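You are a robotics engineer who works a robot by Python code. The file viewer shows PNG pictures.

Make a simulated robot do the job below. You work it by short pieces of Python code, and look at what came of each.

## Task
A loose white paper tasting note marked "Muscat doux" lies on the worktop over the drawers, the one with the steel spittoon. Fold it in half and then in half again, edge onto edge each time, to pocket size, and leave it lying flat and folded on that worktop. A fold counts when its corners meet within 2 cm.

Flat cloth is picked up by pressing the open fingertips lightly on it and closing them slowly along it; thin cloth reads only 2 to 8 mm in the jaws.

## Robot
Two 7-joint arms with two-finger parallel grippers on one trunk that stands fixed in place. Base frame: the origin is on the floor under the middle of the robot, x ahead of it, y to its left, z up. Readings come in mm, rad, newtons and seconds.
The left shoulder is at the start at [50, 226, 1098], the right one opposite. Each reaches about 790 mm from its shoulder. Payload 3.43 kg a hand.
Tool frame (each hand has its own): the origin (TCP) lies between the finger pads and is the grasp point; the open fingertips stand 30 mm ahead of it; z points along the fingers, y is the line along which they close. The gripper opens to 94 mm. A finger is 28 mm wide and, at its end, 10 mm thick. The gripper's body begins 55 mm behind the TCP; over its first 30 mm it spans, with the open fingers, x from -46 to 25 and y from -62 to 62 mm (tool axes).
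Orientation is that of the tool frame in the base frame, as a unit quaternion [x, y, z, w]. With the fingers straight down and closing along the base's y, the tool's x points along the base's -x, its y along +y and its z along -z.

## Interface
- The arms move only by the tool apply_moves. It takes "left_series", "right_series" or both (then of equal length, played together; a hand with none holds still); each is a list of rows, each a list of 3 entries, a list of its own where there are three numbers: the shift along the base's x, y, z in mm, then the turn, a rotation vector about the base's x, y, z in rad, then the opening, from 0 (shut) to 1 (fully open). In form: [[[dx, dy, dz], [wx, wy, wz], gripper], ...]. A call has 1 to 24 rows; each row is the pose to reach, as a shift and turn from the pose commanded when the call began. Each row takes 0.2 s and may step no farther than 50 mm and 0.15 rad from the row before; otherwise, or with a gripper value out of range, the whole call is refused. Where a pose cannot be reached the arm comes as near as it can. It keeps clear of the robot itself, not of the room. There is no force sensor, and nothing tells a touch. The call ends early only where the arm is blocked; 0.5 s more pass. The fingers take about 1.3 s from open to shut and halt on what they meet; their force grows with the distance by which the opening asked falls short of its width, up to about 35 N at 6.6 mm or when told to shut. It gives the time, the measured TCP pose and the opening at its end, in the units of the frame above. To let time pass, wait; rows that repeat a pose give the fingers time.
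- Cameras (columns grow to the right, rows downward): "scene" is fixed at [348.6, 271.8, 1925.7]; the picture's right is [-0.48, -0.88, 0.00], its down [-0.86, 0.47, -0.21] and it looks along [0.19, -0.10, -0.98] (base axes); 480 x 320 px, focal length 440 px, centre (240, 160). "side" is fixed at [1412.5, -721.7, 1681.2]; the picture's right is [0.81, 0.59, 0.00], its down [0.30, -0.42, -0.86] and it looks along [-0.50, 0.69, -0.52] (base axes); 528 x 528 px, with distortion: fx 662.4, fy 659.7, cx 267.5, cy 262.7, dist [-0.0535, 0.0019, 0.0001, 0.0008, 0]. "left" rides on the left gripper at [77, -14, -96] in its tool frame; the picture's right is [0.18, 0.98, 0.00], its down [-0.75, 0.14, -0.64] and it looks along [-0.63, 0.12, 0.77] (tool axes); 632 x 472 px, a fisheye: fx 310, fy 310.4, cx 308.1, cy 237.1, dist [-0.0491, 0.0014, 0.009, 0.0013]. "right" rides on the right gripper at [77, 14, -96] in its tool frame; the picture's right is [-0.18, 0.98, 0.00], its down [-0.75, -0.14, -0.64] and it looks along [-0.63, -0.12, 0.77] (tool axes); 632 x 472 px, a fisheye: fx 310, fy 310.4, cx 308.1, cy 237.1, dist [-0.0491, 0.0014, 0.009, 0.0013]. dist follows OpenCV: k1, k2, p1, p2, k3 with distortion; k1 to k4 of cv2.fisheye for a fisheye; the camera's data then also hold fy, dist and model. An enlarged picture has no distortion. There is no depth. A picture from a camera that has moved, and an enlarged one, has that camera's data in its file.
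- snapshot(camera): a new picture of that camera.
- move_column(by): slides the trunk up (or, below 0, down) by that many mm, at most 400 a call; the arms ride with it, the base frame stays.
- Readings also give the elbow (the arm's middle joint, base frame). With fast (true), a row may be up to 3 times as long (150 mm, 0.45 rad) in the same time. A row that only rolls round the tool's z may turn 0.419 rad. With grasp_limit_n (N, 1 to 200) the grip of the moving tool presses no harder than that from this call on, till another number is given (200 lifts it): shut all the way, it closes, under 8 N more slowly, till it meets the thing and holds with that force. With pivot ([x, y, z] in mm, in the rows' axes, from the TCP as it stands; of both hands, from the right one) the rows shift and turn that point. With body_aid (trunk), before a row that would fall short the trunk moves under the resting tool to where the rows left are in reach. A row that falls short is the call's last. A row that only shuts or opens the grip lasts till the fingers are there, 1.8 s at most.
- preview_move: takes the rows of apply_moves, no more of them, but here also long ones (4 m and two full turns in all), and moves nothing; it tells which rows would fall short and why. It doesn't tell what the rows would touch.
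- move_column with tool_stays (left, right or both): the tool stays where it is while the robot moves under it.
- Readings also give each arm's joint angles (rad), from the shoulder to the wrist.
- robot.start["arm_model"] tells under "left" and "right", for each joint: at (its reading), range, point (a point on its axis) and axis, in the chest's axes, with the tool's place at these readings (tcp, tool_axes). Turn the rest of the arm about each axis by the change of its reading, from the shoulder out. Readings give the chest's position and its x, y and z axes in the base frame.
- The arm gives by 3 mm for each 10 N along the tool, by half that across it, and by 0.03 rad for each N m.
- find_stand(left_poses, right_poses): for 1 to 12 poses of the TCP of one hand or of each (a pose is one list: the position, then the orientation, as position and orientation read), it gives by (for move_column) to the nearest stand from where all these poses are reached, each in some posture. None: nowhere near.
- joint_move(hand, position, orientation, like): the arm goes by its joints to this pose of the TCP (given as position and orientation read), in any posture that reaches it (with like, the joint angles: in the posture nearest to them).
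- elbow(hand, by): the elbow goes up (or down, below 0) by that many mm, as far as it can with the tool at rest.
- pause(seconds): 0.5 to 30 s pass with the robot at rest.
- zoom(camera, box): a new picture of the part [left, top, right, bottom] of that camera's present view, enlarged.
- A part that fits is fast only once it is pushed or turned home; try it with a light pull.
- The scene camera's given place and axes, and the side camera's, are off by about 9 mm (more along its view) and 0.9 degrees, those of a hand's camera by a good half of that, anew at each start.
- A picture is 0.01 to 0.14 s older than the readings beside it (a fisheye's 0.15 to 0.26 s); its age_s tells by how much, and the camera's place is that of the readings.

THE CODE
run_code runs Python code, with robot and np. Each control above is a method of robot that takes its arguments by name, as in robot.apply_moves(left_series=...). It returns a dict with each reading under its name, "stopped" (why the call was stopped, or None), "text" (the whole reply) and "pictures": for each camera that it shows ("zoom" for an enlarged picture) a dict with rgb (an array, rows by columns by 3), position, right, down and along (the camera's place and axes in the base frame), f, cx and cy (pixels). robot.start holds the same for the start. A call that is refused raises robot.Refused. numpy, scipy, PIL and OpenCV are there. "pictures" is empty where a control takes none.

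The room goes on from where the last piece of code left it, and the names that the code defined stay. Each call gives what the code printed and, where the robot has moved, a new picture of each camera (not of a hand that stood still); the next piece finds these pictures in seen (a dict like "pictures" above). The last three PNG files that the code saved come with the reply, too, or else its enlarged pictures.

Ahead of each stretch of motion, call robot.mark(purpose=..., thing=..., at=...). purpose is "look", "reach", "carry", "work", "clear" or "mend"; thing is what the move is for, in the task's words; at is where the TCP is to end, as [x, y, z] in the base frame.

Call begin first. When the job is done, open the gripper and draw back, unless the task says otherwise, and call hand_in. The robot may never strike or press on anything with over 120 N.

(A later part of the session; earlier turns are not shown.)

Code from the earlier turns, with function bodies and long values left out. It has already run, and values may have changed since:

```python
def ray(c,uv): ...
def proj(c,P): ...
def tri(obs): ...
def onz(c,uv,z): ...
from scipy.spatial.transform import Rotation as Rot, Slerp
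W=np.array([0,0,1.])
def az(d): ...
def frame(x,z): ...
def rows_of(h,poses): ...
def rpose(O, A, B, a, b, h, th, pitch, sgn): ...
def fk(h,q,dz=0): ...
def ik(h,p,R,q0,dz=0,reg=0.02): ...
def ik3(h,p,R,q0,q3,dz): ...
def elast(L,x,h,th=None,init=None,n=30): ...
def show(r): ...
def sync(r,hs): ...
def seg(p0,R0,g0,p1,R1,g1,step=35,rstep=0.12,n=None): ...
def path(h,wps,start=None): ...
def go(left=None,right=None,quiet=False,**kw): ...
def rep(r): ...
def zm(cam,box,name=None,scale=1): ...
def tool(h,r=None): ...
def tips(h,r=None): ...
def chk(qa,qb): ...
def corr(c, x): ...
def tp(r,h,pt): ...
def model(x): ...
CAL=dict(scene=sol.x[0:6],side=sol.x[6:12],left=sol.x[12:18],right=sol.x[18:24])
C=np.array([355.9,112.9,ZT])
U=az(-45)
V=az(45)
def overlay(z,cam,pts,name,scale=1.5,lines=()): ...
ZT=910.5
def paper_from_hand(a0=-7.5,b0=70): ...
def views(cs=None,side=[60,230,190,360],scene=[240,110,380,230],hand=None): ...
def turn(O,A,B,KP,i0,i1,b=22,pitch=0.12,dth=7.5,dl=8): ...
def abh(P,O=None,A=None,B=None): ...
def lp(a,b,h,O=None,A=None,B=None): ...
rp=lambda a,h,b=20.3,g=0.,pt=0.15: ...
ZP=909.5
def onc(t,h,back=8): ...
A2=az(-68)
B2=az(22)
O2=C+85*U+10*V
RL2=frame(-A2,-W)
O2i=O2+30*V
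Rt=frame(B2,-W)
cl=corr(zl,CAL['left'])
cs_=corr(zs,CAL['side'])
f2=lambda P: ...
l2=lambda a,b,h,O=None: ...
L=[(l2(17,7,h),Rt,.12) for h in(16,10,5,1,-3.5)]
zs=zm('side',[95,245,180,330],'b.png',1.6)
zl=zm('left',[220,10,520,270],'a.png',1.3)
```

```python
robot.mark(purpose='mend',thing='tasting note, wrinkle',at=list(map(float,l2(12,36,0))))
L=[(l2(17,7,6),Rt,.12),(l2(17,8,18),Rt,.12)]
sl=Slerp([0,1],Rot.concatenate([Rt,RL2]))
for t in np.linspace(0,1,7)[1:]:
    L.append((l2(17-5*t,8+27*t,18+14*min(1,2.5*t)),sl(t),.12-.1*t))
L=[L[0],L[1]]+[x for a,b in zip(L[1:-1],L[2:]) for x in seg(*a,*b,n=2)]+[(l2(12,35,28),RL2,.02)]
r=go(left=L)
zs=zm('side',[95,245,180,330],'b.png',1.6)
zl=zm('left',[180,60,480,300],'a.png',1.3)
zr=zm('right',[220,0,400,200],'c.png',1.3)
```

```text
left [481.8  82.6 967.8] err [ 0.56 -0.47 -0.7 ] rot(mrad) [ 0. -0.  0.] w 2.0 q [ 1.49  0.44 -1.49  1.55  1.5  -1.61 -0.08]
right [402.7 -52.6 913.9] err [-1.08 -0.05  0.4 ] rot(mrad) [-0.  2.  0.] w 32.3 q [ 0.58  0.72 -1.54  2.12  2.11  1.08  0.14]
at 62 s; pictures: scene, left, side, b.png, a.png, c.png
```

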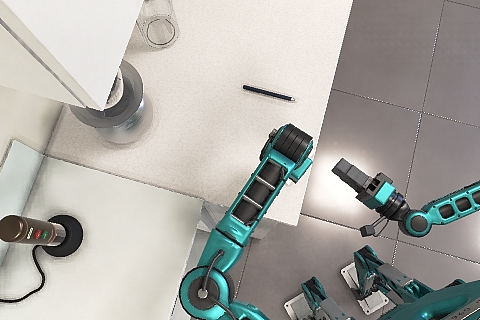

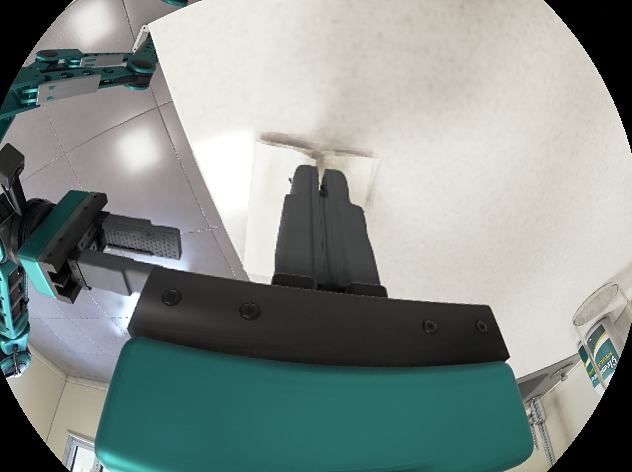

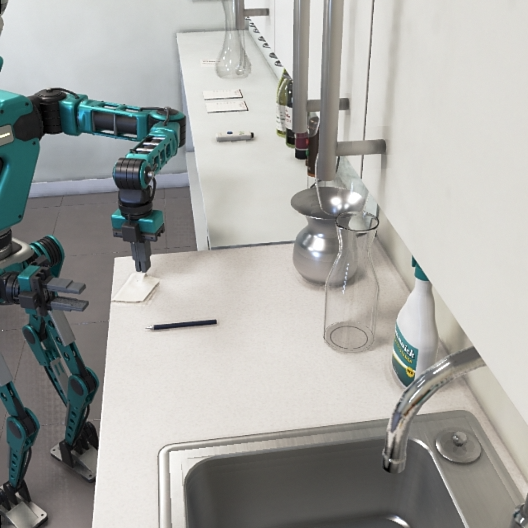

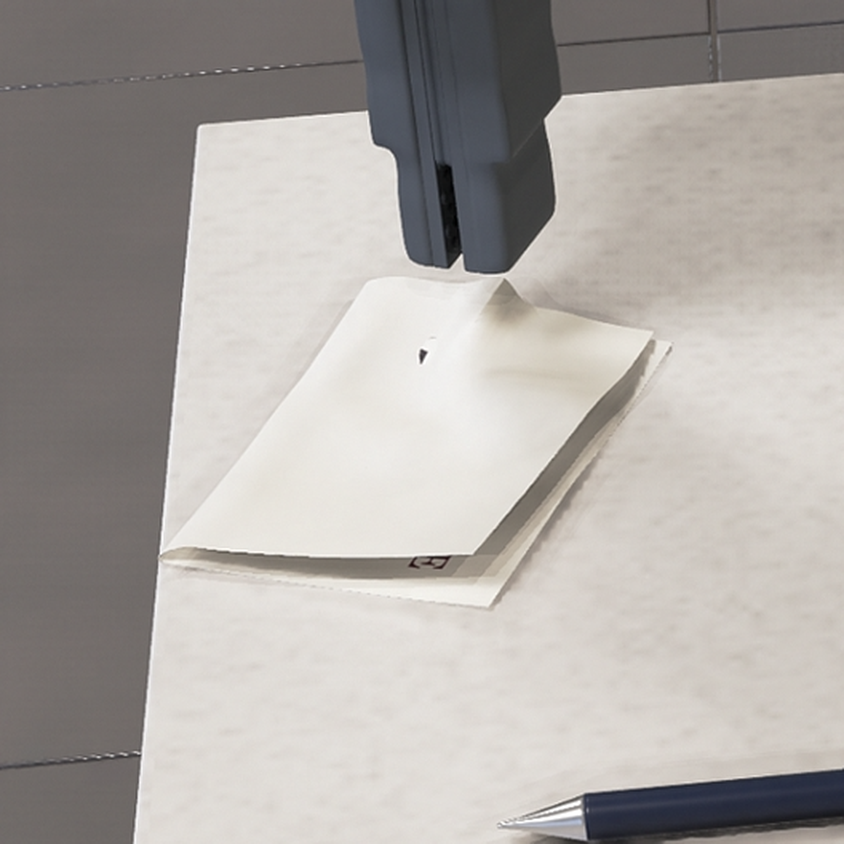

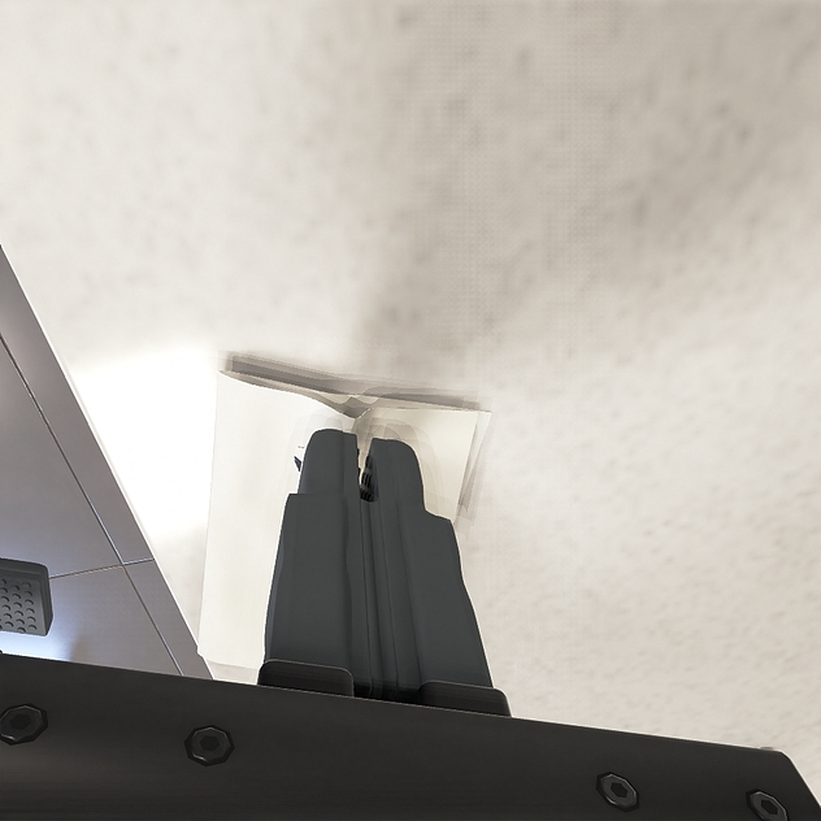

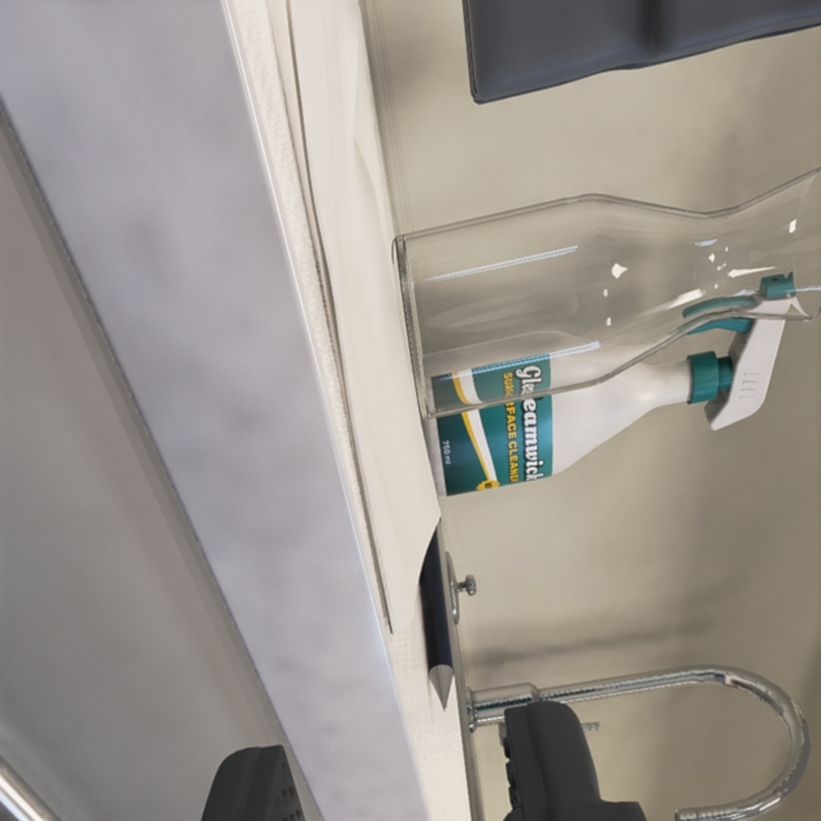

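```python
zl=zm('left',[240,120,390,220],'a.png',1.5)
zs=zm('side',[125,258,170,303],'b.png',1.6)
```

```text
at 62 s; pictures: a.png, b.png
```

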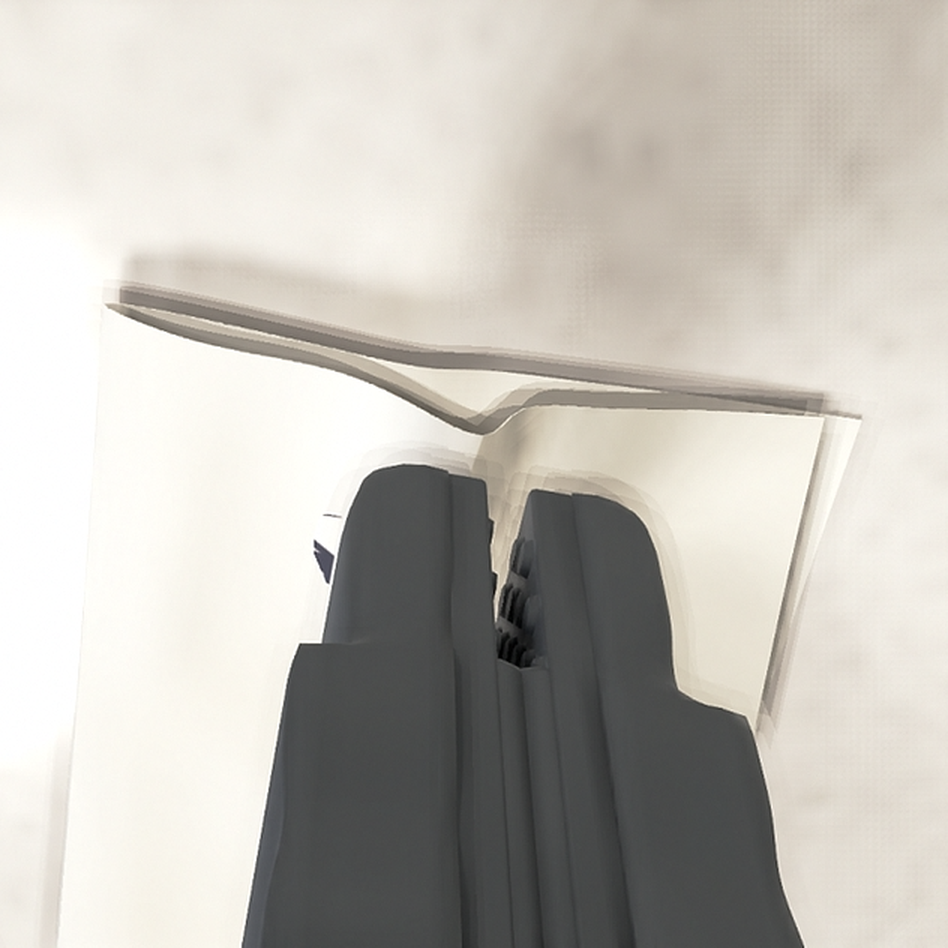

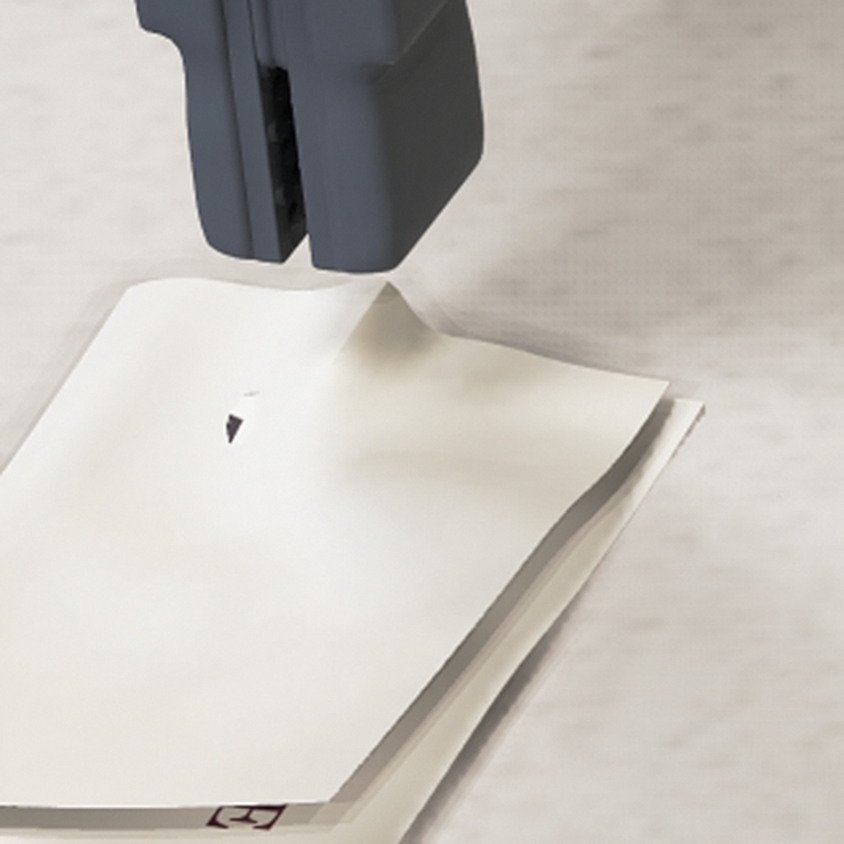

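```python
cl=corr(zl,CAL['left']);cs_=corr(zs,CAL['side'])
for nm,pl,ps_ in(('near low',(862,418),(706,405)),('near up',(822,418),(669,383)),('ridge',(482,433),(388,283)),('crease',(104,304),(127,289))):
    P,e=tri([(cl,np.array(pl)/1.5),(cs_,np.array(ps_)/1.6)]);print(nm,f2(P),e)
L=[(l2(13,33,h),RL2,0) for h in(21,15,10,5,1,-2.5)]
r=go(left=L)
zs=zm('side',[95,245,180,330],'b.png',1.6)
zl=zm('left',[200,100,440,280],'a.png',1.3)
zr=zm('right',[220,0,400,200],'c.png',1.3)
```

```text
near low [-1.13 72.53 -1.21] [0.8, 0.8]
near up [-1.3  68.08  1.01] [0.9, 0.9]
ridge [ 1.66 35.62 11.42] [1.0, 1.0]
crease [-0.39  1.06  3.96] [1.0, 1.0]
left [479.3  80.5 940.8] err [-0.46 -0.89  2.8 ] rot(mrad) [-1. -2.  0.] w 0.0 q [ 1.44  0.44 -1.51  1.55  1.45 -1.57 -0.07]
right [402.4 -52.6 914.2] err [-1.38 -0.05  0.7 ] rot(mrad) [-0.  2.  0.] w 32.3 q [ 0.58  0.72 -1.54  2.12  2.11  1.08  0.14]
at 64 s; pictures: scene, left, side, b.png, a.png, c.png
```

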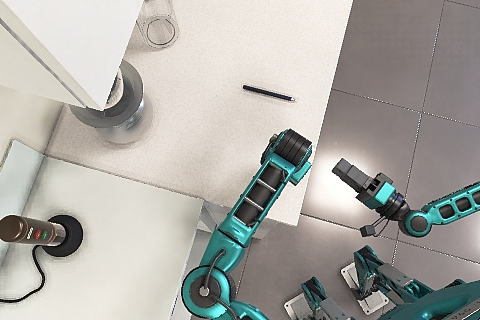

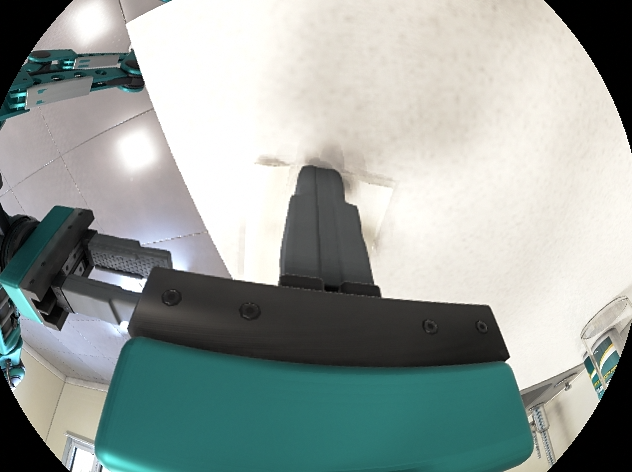

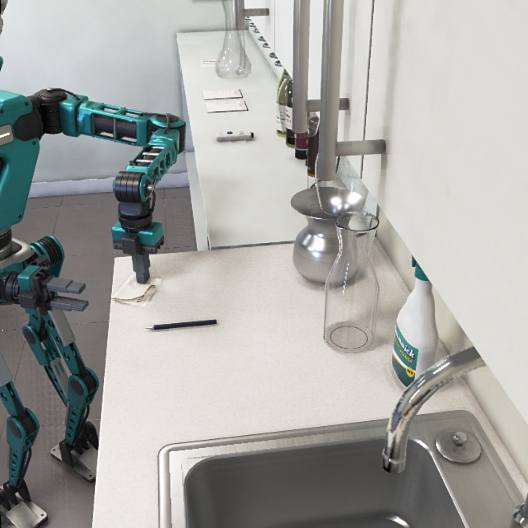

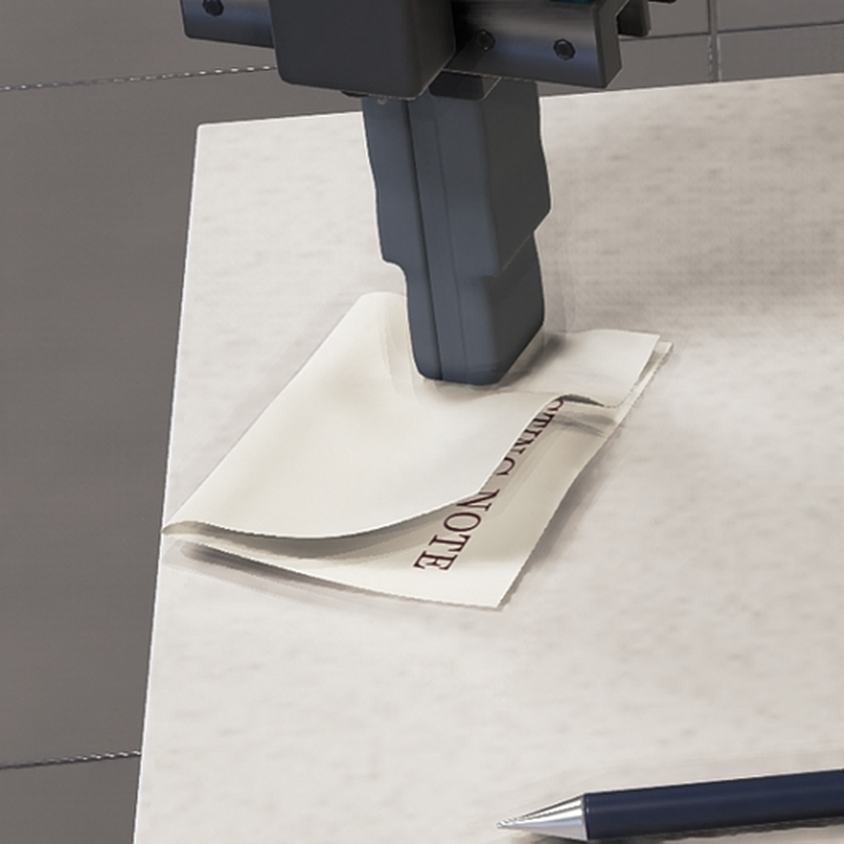

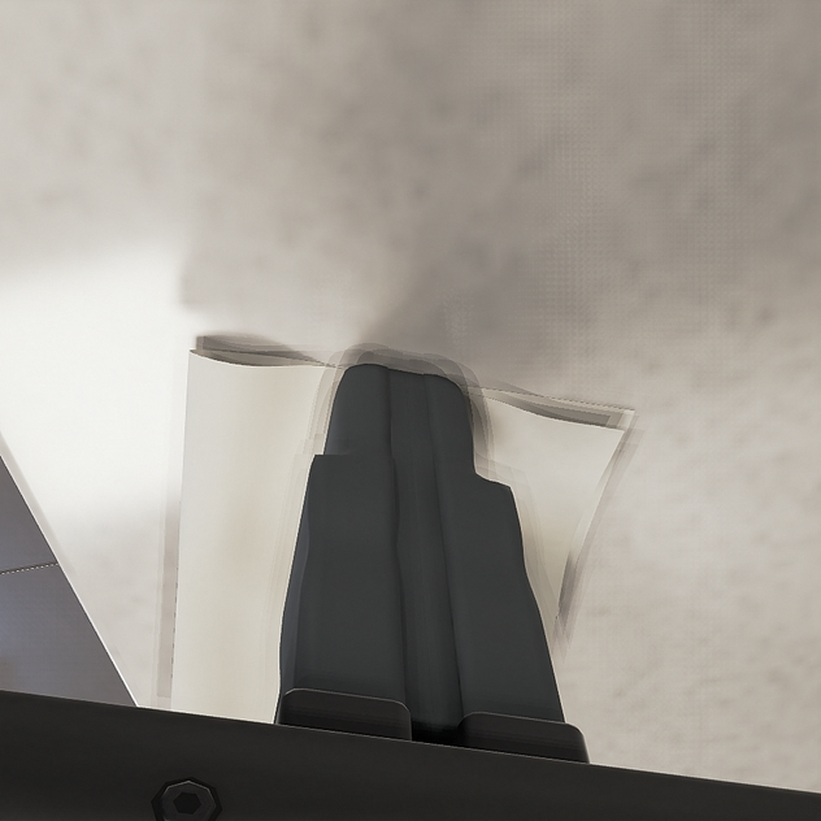

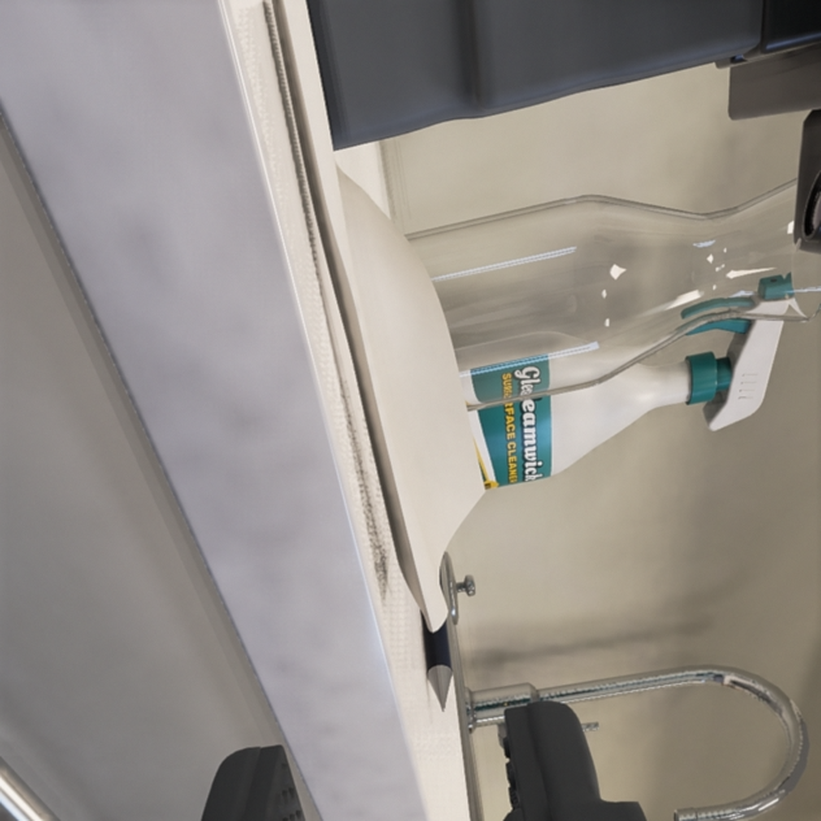

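```python
g18=18/94
robot.mark(purpose='reach',thing='tasting note',at=list(map(float,l2(-10,48,0))))
L=[(l2(13,33,5),RL2,0),(l2(12,34,14),RL2,0.05),(l2(3,40,19),RL2,.12),(l2(-7,46,18),RL2,g18),(l2(-10,48,16),RL2,g18)]
r=go(left=L)
zs=zm('side',[95,245,180,330],'b.png',1.6)
zl=zm('left',[200,120,420,300],'a.png',1.5)
zr=zm('right',[220,0,400,200],'c.png',1.3)
```

```text
left [485.7 109.2 956.3] err [ 0.65  0.87 -0.2 ] rot(mrad) [ 0. -0.  0.] w 18.4 q [ 1.48  0.51 -1.52  1.57  1.49 -1.58 -0.12]
right [402.7 -52.5 913.9] err [-1.08  0.05  0.4 ] rot(mrad) [-0.  2.  0.] w 32.3 q [ 0.6   0.72 -1.56  2.12  2.12  1.09  0.15]
at 65 s; pictures: scene, left, side, b.png, a.png, c.png
```

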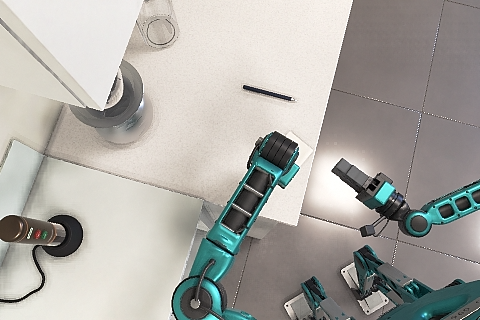

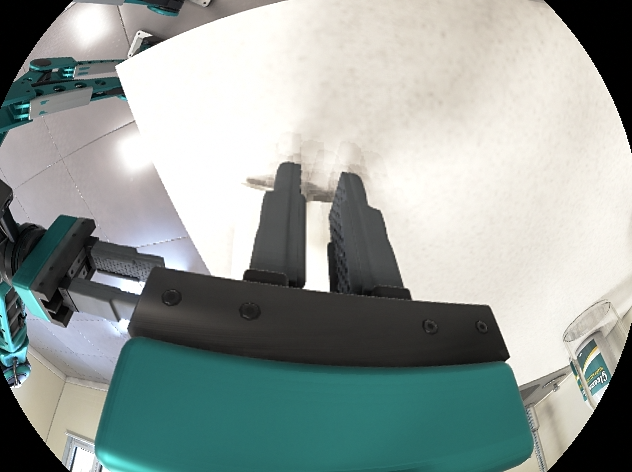

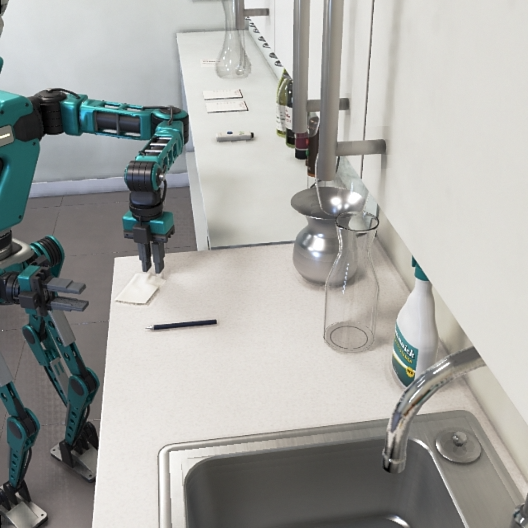

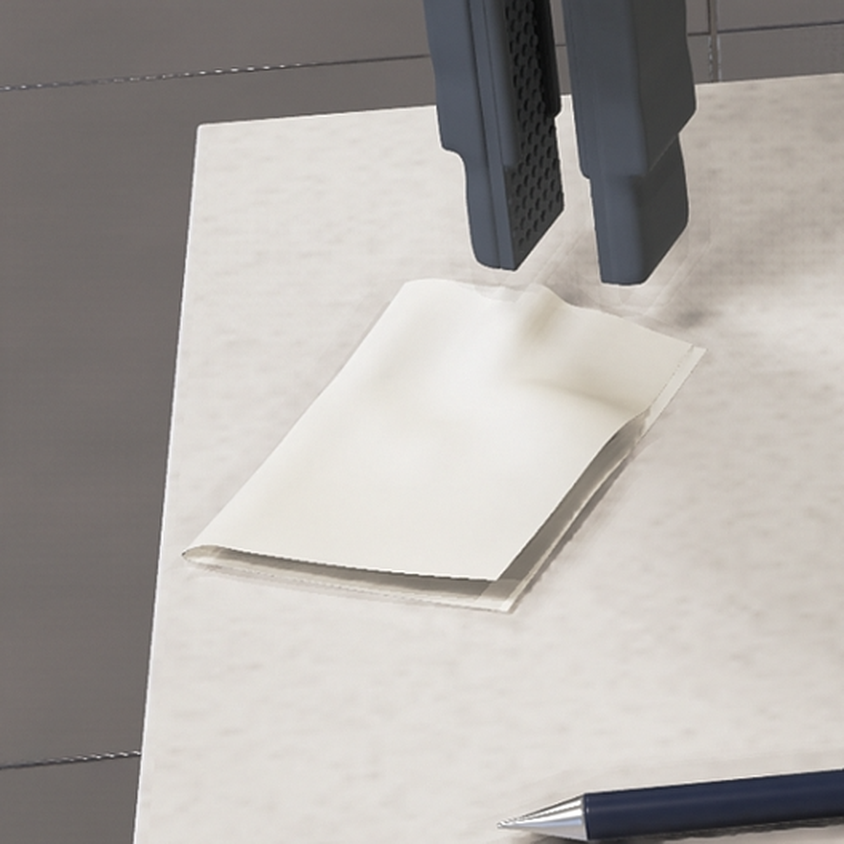

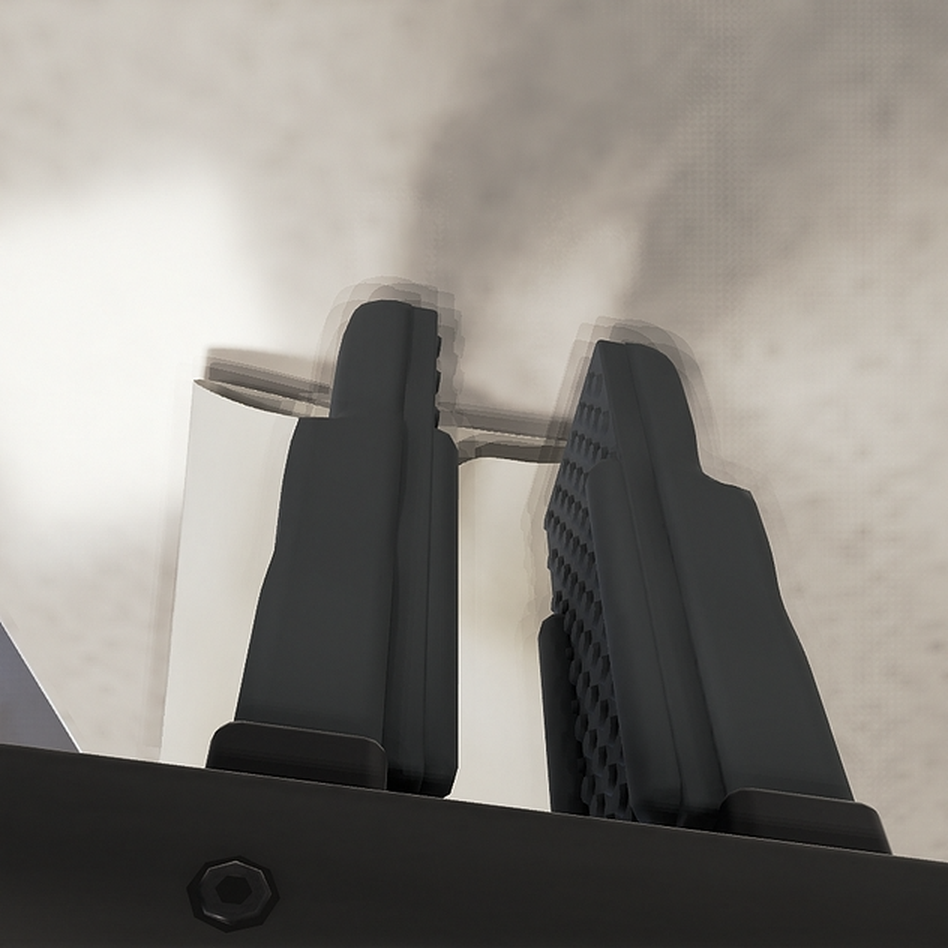

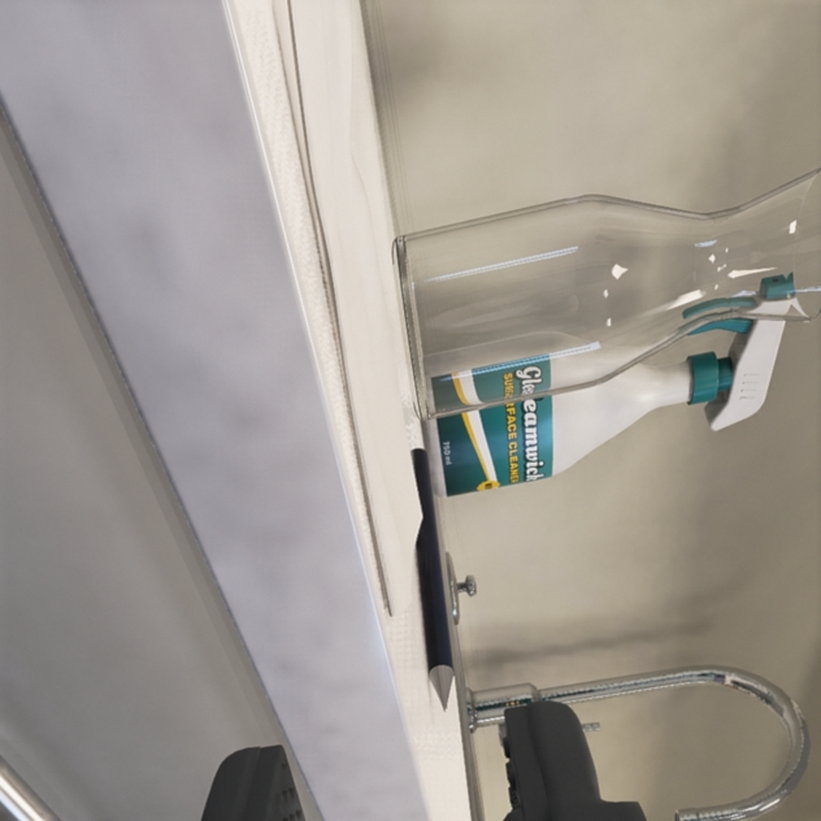

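```python
cl=corr(zl,CAL['left']);cs_=corr(zs,CAL['side'])
P,e=tri([(cl,np.array((193,380))/1.5),(cs_,np.array((403,283))/1.6)]);print('crease near',f2(P),e)
for nm,uv,z in(('near low',(706,349),ZP),('near up',(693,345),ZP+1.5),('far low',(511,611),ZP),('far up',(496,581),ZP+8),('crease far',(182,554),ZP+1.5),('ridge',(542,285),ZP+8)):
    print(nm,f2(onz(cs_,np.array(uv)/1.6,z)))
print('low edge',f2(onz(cl,np.array((565,437))/1.5,ZP+1)),'up edge',f2(onz(cl,np.array((558,462))/1.5,ZP+5)))
zc_=zm('scene',[255,115,335,195],'c.png',2.5)
print(f2(tips('left'))[[1,3,5,7]])
```

```text
crease near [-2.75  8.16  3.41] [0.6, 0.6]
near low [ 0.03 79.91 -1.  ]
near up [ 1.37 77.54  0.5 ]
far low [103.67  78.65  -1.  ]
far up [104.93  76.74   7.  ]
crease far [102.91   4.79   0.5 ]
ridge [-4.21 40.35  7.  ]
low edge [-1.92 61.5   0.  ] up edge [-0.06 60.68  4.  ]
[[ 3.44 39.73 15.8 ]
 [ 3.45 29.73 15.8 ]
 [ 3.44 58.13 15.8 ]
 [ 3.44 68.13 15.8 ]]
at 65 s; pictures: c.png
```

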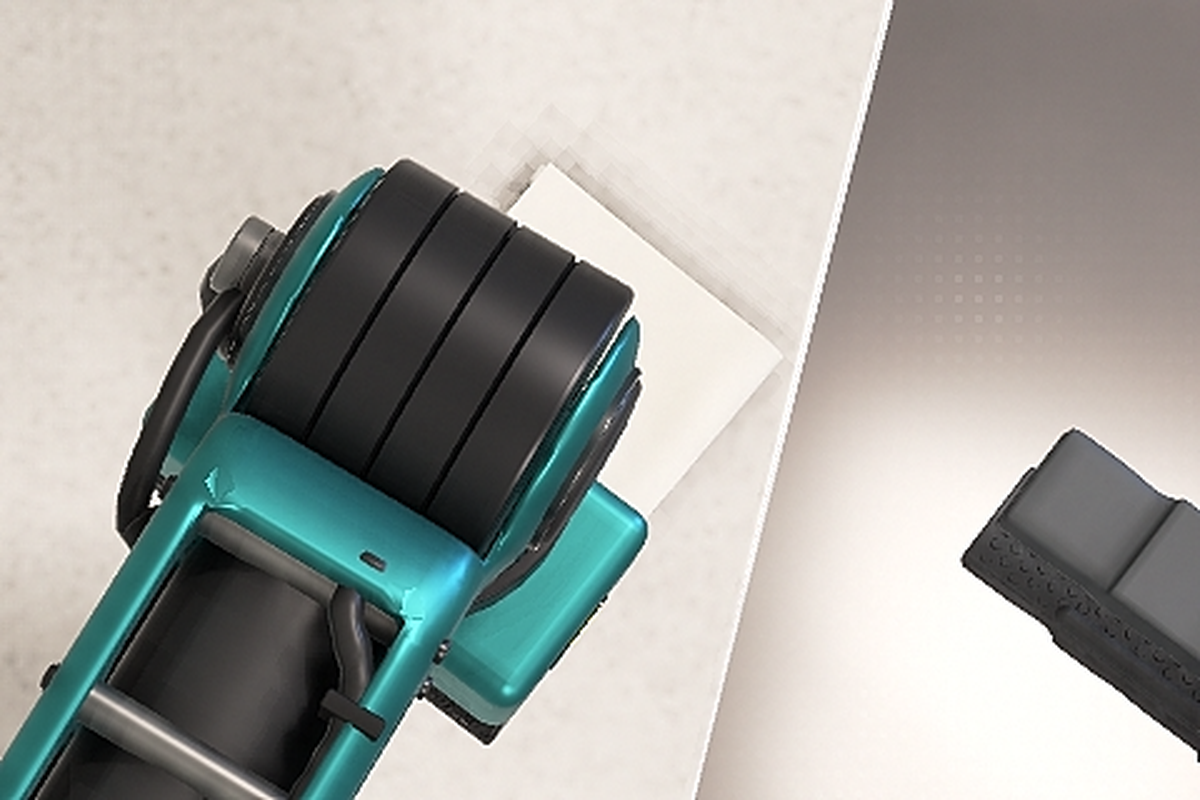

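```python
On=O2i-2.0*A2+7.8*B2;An=az(-69.4);Bn=az(20.6);RLn=frame(-An,-W)
ph=lp(-8.8,48,-1.3,On,An,Bn);pf=lp(-8.8,48,-1.3,O2,A2,B2)
robot.mark(purpose='carry',thing='tasting note',at=list(map(float,pf)))
L=[(ph+12*W,RLn,g18),(ph+6*W,RLn,g18),(ph+2*W,RLn,g18),(ph,RLn,g18),(ph,RLn,g18)]+seg(ph,RLn,g18,pf,RL2,g18,n=6)
r=go(left=L)
cs=[O2,O2+105*A2,O2+74*B2,O2+105*A2+74*B2]
zs=zm('side',[80,245,170,335]);overlay(zs,'side',cs,'b.png',1.6,lines=[(C,C+400*U)])
zl=zm('left',[200,120,420,300]);overlay(zl,'left',cs,'a.png',1.3)
zc_=zm('scene',[270,120,360,210]);overlay(zc_,'scene',cs,'c.png',2,lines=[(C,C+400*U)])
```

```text
left [465.2  85.5 941.3] err [ 0.92 -0.51  2.1 ] rot(mrad) [-1. -2.  3.] w 18.4 q [ 1.45  0.47 -1.53  1.63  1.46 -1.56 -0.03]
right [402.7 -52.6 913.9] err [-1.08 -0.05  0.4 ] rot(mrad) [-0.  2.  0.] w 32.3 q [ 0.6   0.72 -1.56  2.12  2.12  1.09  0.15]
at 68 s; pictures: scene, left, side, b.png, a.png, c.png
```

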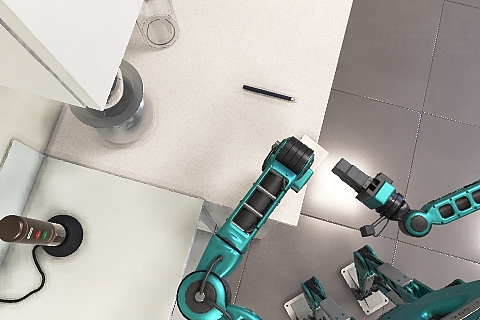

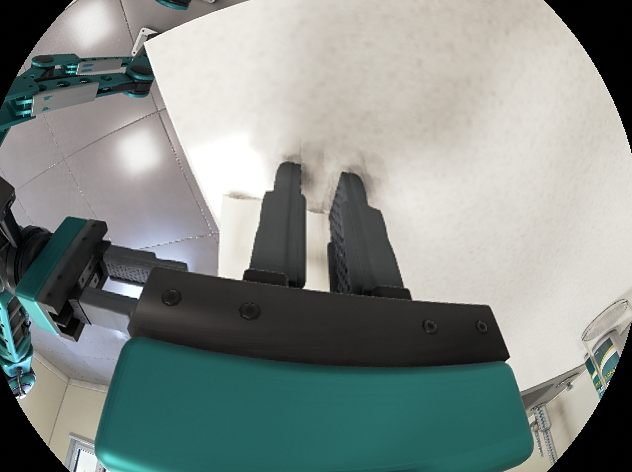

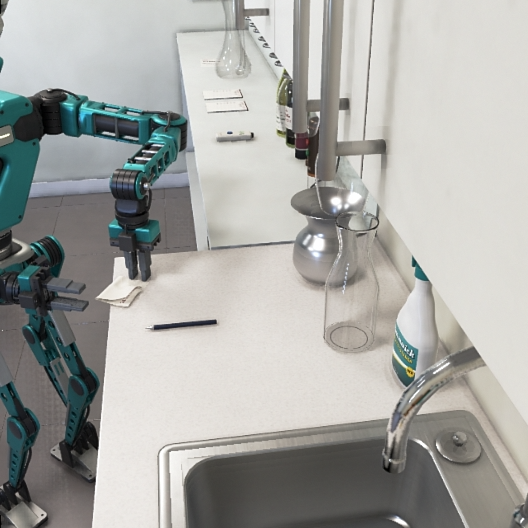

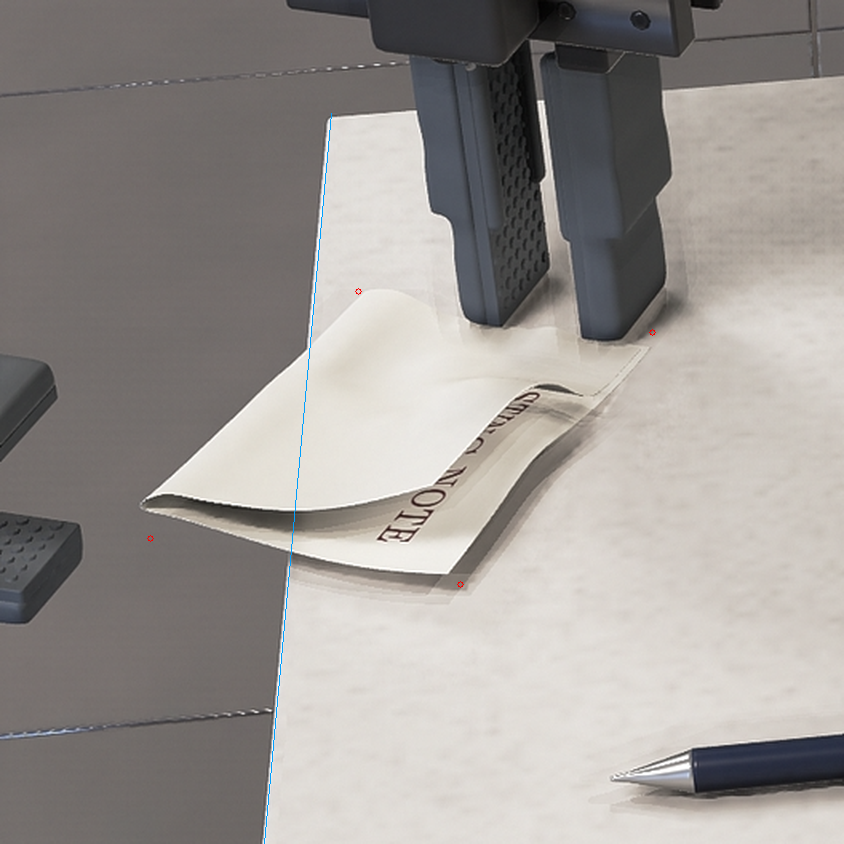

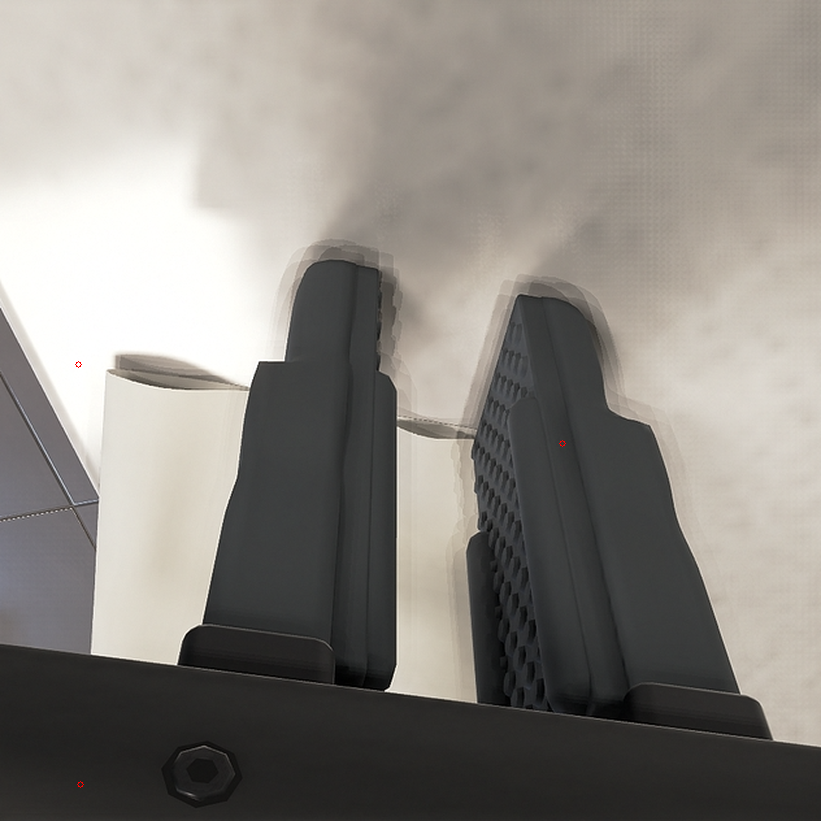

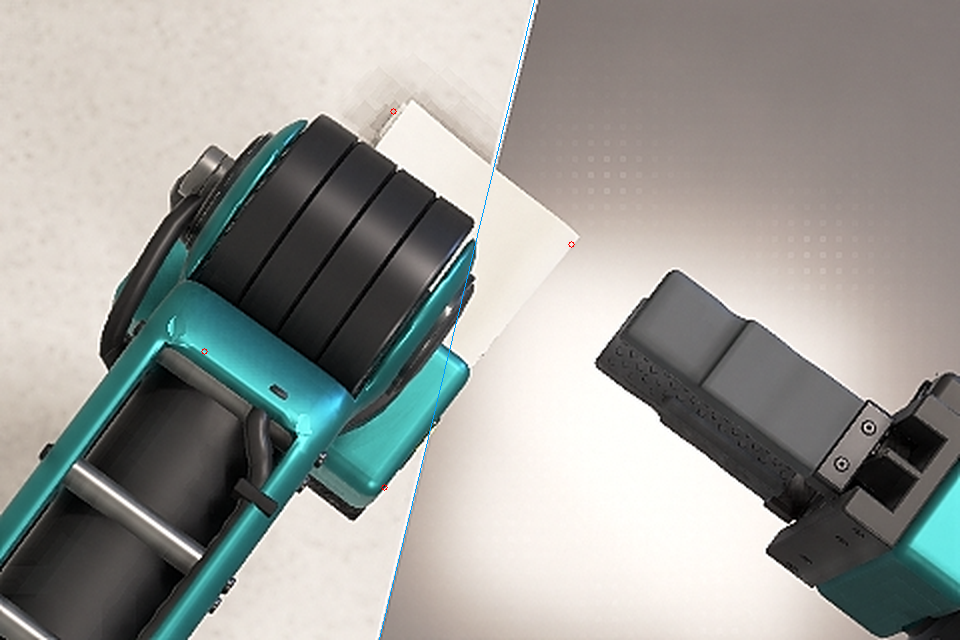

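```python
cl=corr(zl,CAL['left']);cs_=corr(zs,CAL['side']);cc=corr(zc_,CAL['scene'])
f2=lambda P:abh(P,O2,A2,B2)
P,e=tri([(cc,np.array((580,238))/2),(cs_,np.array((140,505))/1.6)]);print('crease far',f2(P),e)
P,e=tri([(cc,np.array((412,101))/2),(cs_,np.array((436,488))/1.6)]);print('far up',f2(P),e)
P,e=tri([(cl,np.array((106,371))/1.3),(cs_,np.array((366,291))/1.6)]);print('crease near',f2(P),e)
print('near low',f2(onz(cs_,np.array((651,347))/1.6,ZP)),'edge',f2(onz(cl,np.array((398,418))/1.3,ZP+1)),f2(onz(cl,np.array((250,390))/1.3,ZP+1)),f2(tips('left'))[[1,5]])
print(f2(onz(cc,np.array((486,356))/2,ZT+3)))
zr=zm('right',[220,0,400,200]);overlay(zr,'right',[O2+105*A2,O2+105*A2+10*W,O2+80*A2],'c.png',1.3)
```

```text
crease far [105.49  -0.84   9.16] [0.0, 0.0]
far up [103.93  70.25  24.18] [0.4, 0.4]
crease near [0.38 3.24 0.73] [1.0, 1.0]
near low [ 4.16 75.31 -1.  ] edge [ 0.25 47.9   0.  ] [-0.42 25.21  0.  ] [[ 6.09 39.54  0.81]
 [ 6.04 57.94  0.83]]
[55.6  -0.02  3.  ]
at 68 s; pictures: c.png
```

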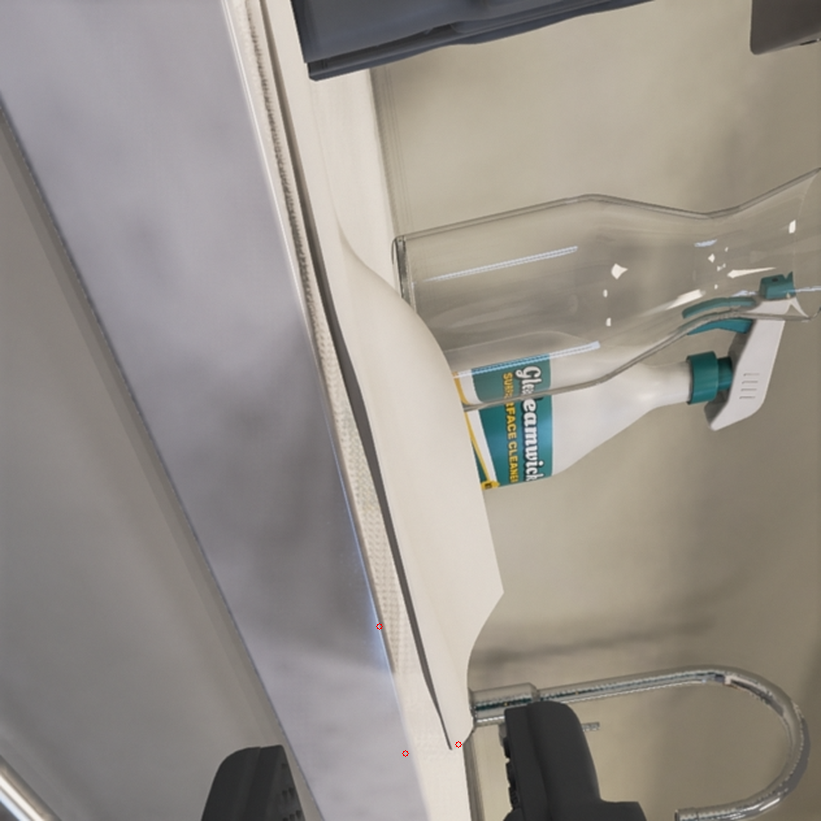

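```python
O2b=O2+0.3*A2+2.8*B2;A2b=az(-70);B2b=az(20)
t=None
for x,h in[(92,8),(89.5,17),(84,28),(75,38),(63,45),(50,47),(37,43.5),(25,36),(15,27),(10,19)]:
    t,P=elast(79,x,h,init=t);print(x+4.5,h,'theta',np.degrees(t[-1]).round(),'minR',(79/30/np.abs(np.diff(t)).max()).round(),'at',4.5+79/30*(1+np.abs(np.diff(t)).argmax()),'max',P.max(0).round())
p,R=rpose(O2b,A2b,B2b,97.3,20,7.5,np.radians(6),0,-1)
p1,_=rpose(O2b,A2b,B2b,97.3,-8,8.5,np.radians(6),0,-1)
print('clearance v',((p+R.apply([[14,-10,30],[-14,-10,30]])-C)@V))
robot.mark(purpose='reach',thing='tasting note',at=list(map(float,p)))
Rr=path('right',[(p1,R,28/94,dict(n=2)),(p,R,22/94,dict(n=3)),(p,R,0,dict(n=1))])
r=go(right=Rr)
zs=zm('side',[80,245,170,335],'b.png',1.6)
zc_=zm('scene',[270,120,360,210],'c.png',2)
zr=zm('right',[220,0,400,200],'a.png',1.3)
```

```text
96.5 8 theta 17.0 minR 82.0 at 72.96666666666667 max [79.  4.]
94.0 17 theta 29.0 minR 71.0 at 65.06666666666666 max [77. 10.]
88.5 28 theta 45.0 minR 53.0 at 59.8 max [74. 18.]
79.5 38 theta 64.0 minR 38.0 at 59.8 max [69. 25.]
67.5 45 theta 86.0 minR 29.0 at 59.8 max [62. 31.]
54.5 47 theta 109.0 minR 22.0 at 59.8 max [56. 34.]
41.5 43.5 theta 134.0 minR 17.0 at 62.43333333333333 max [53. 33.]
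29.5 36 theta 161.0 minR 14.0 at 62.43333333333333 max [50. 32.]
19.5 27 theta 187.0 minR 12.0 at 59.8 max [46. 29.]
14.5 19 theta 207.0 minR 11.0 at 59.8 max [43. 27.]
clearance v [ -5.09 -16.86]
left [465.1  85.4 941.2] err [ 0.82 -0.61  2.  ] rot(mrad) [-1. -2.  3.] w 18.4 q [ 1.45  0.47 -1.53  1.63  1.46 -1.56 -0.03]
right [449.5 -34.9 918. ] err [-0.17 -0.69  0.  ] rot(mrad) [1. 4. 4.] w 1.9 q [ 0.67  0.61 -1.51  2.    2.22  1.06  0.03]
at 70 s; pictures: scene, right, side, b.png, c.png, a.png
```

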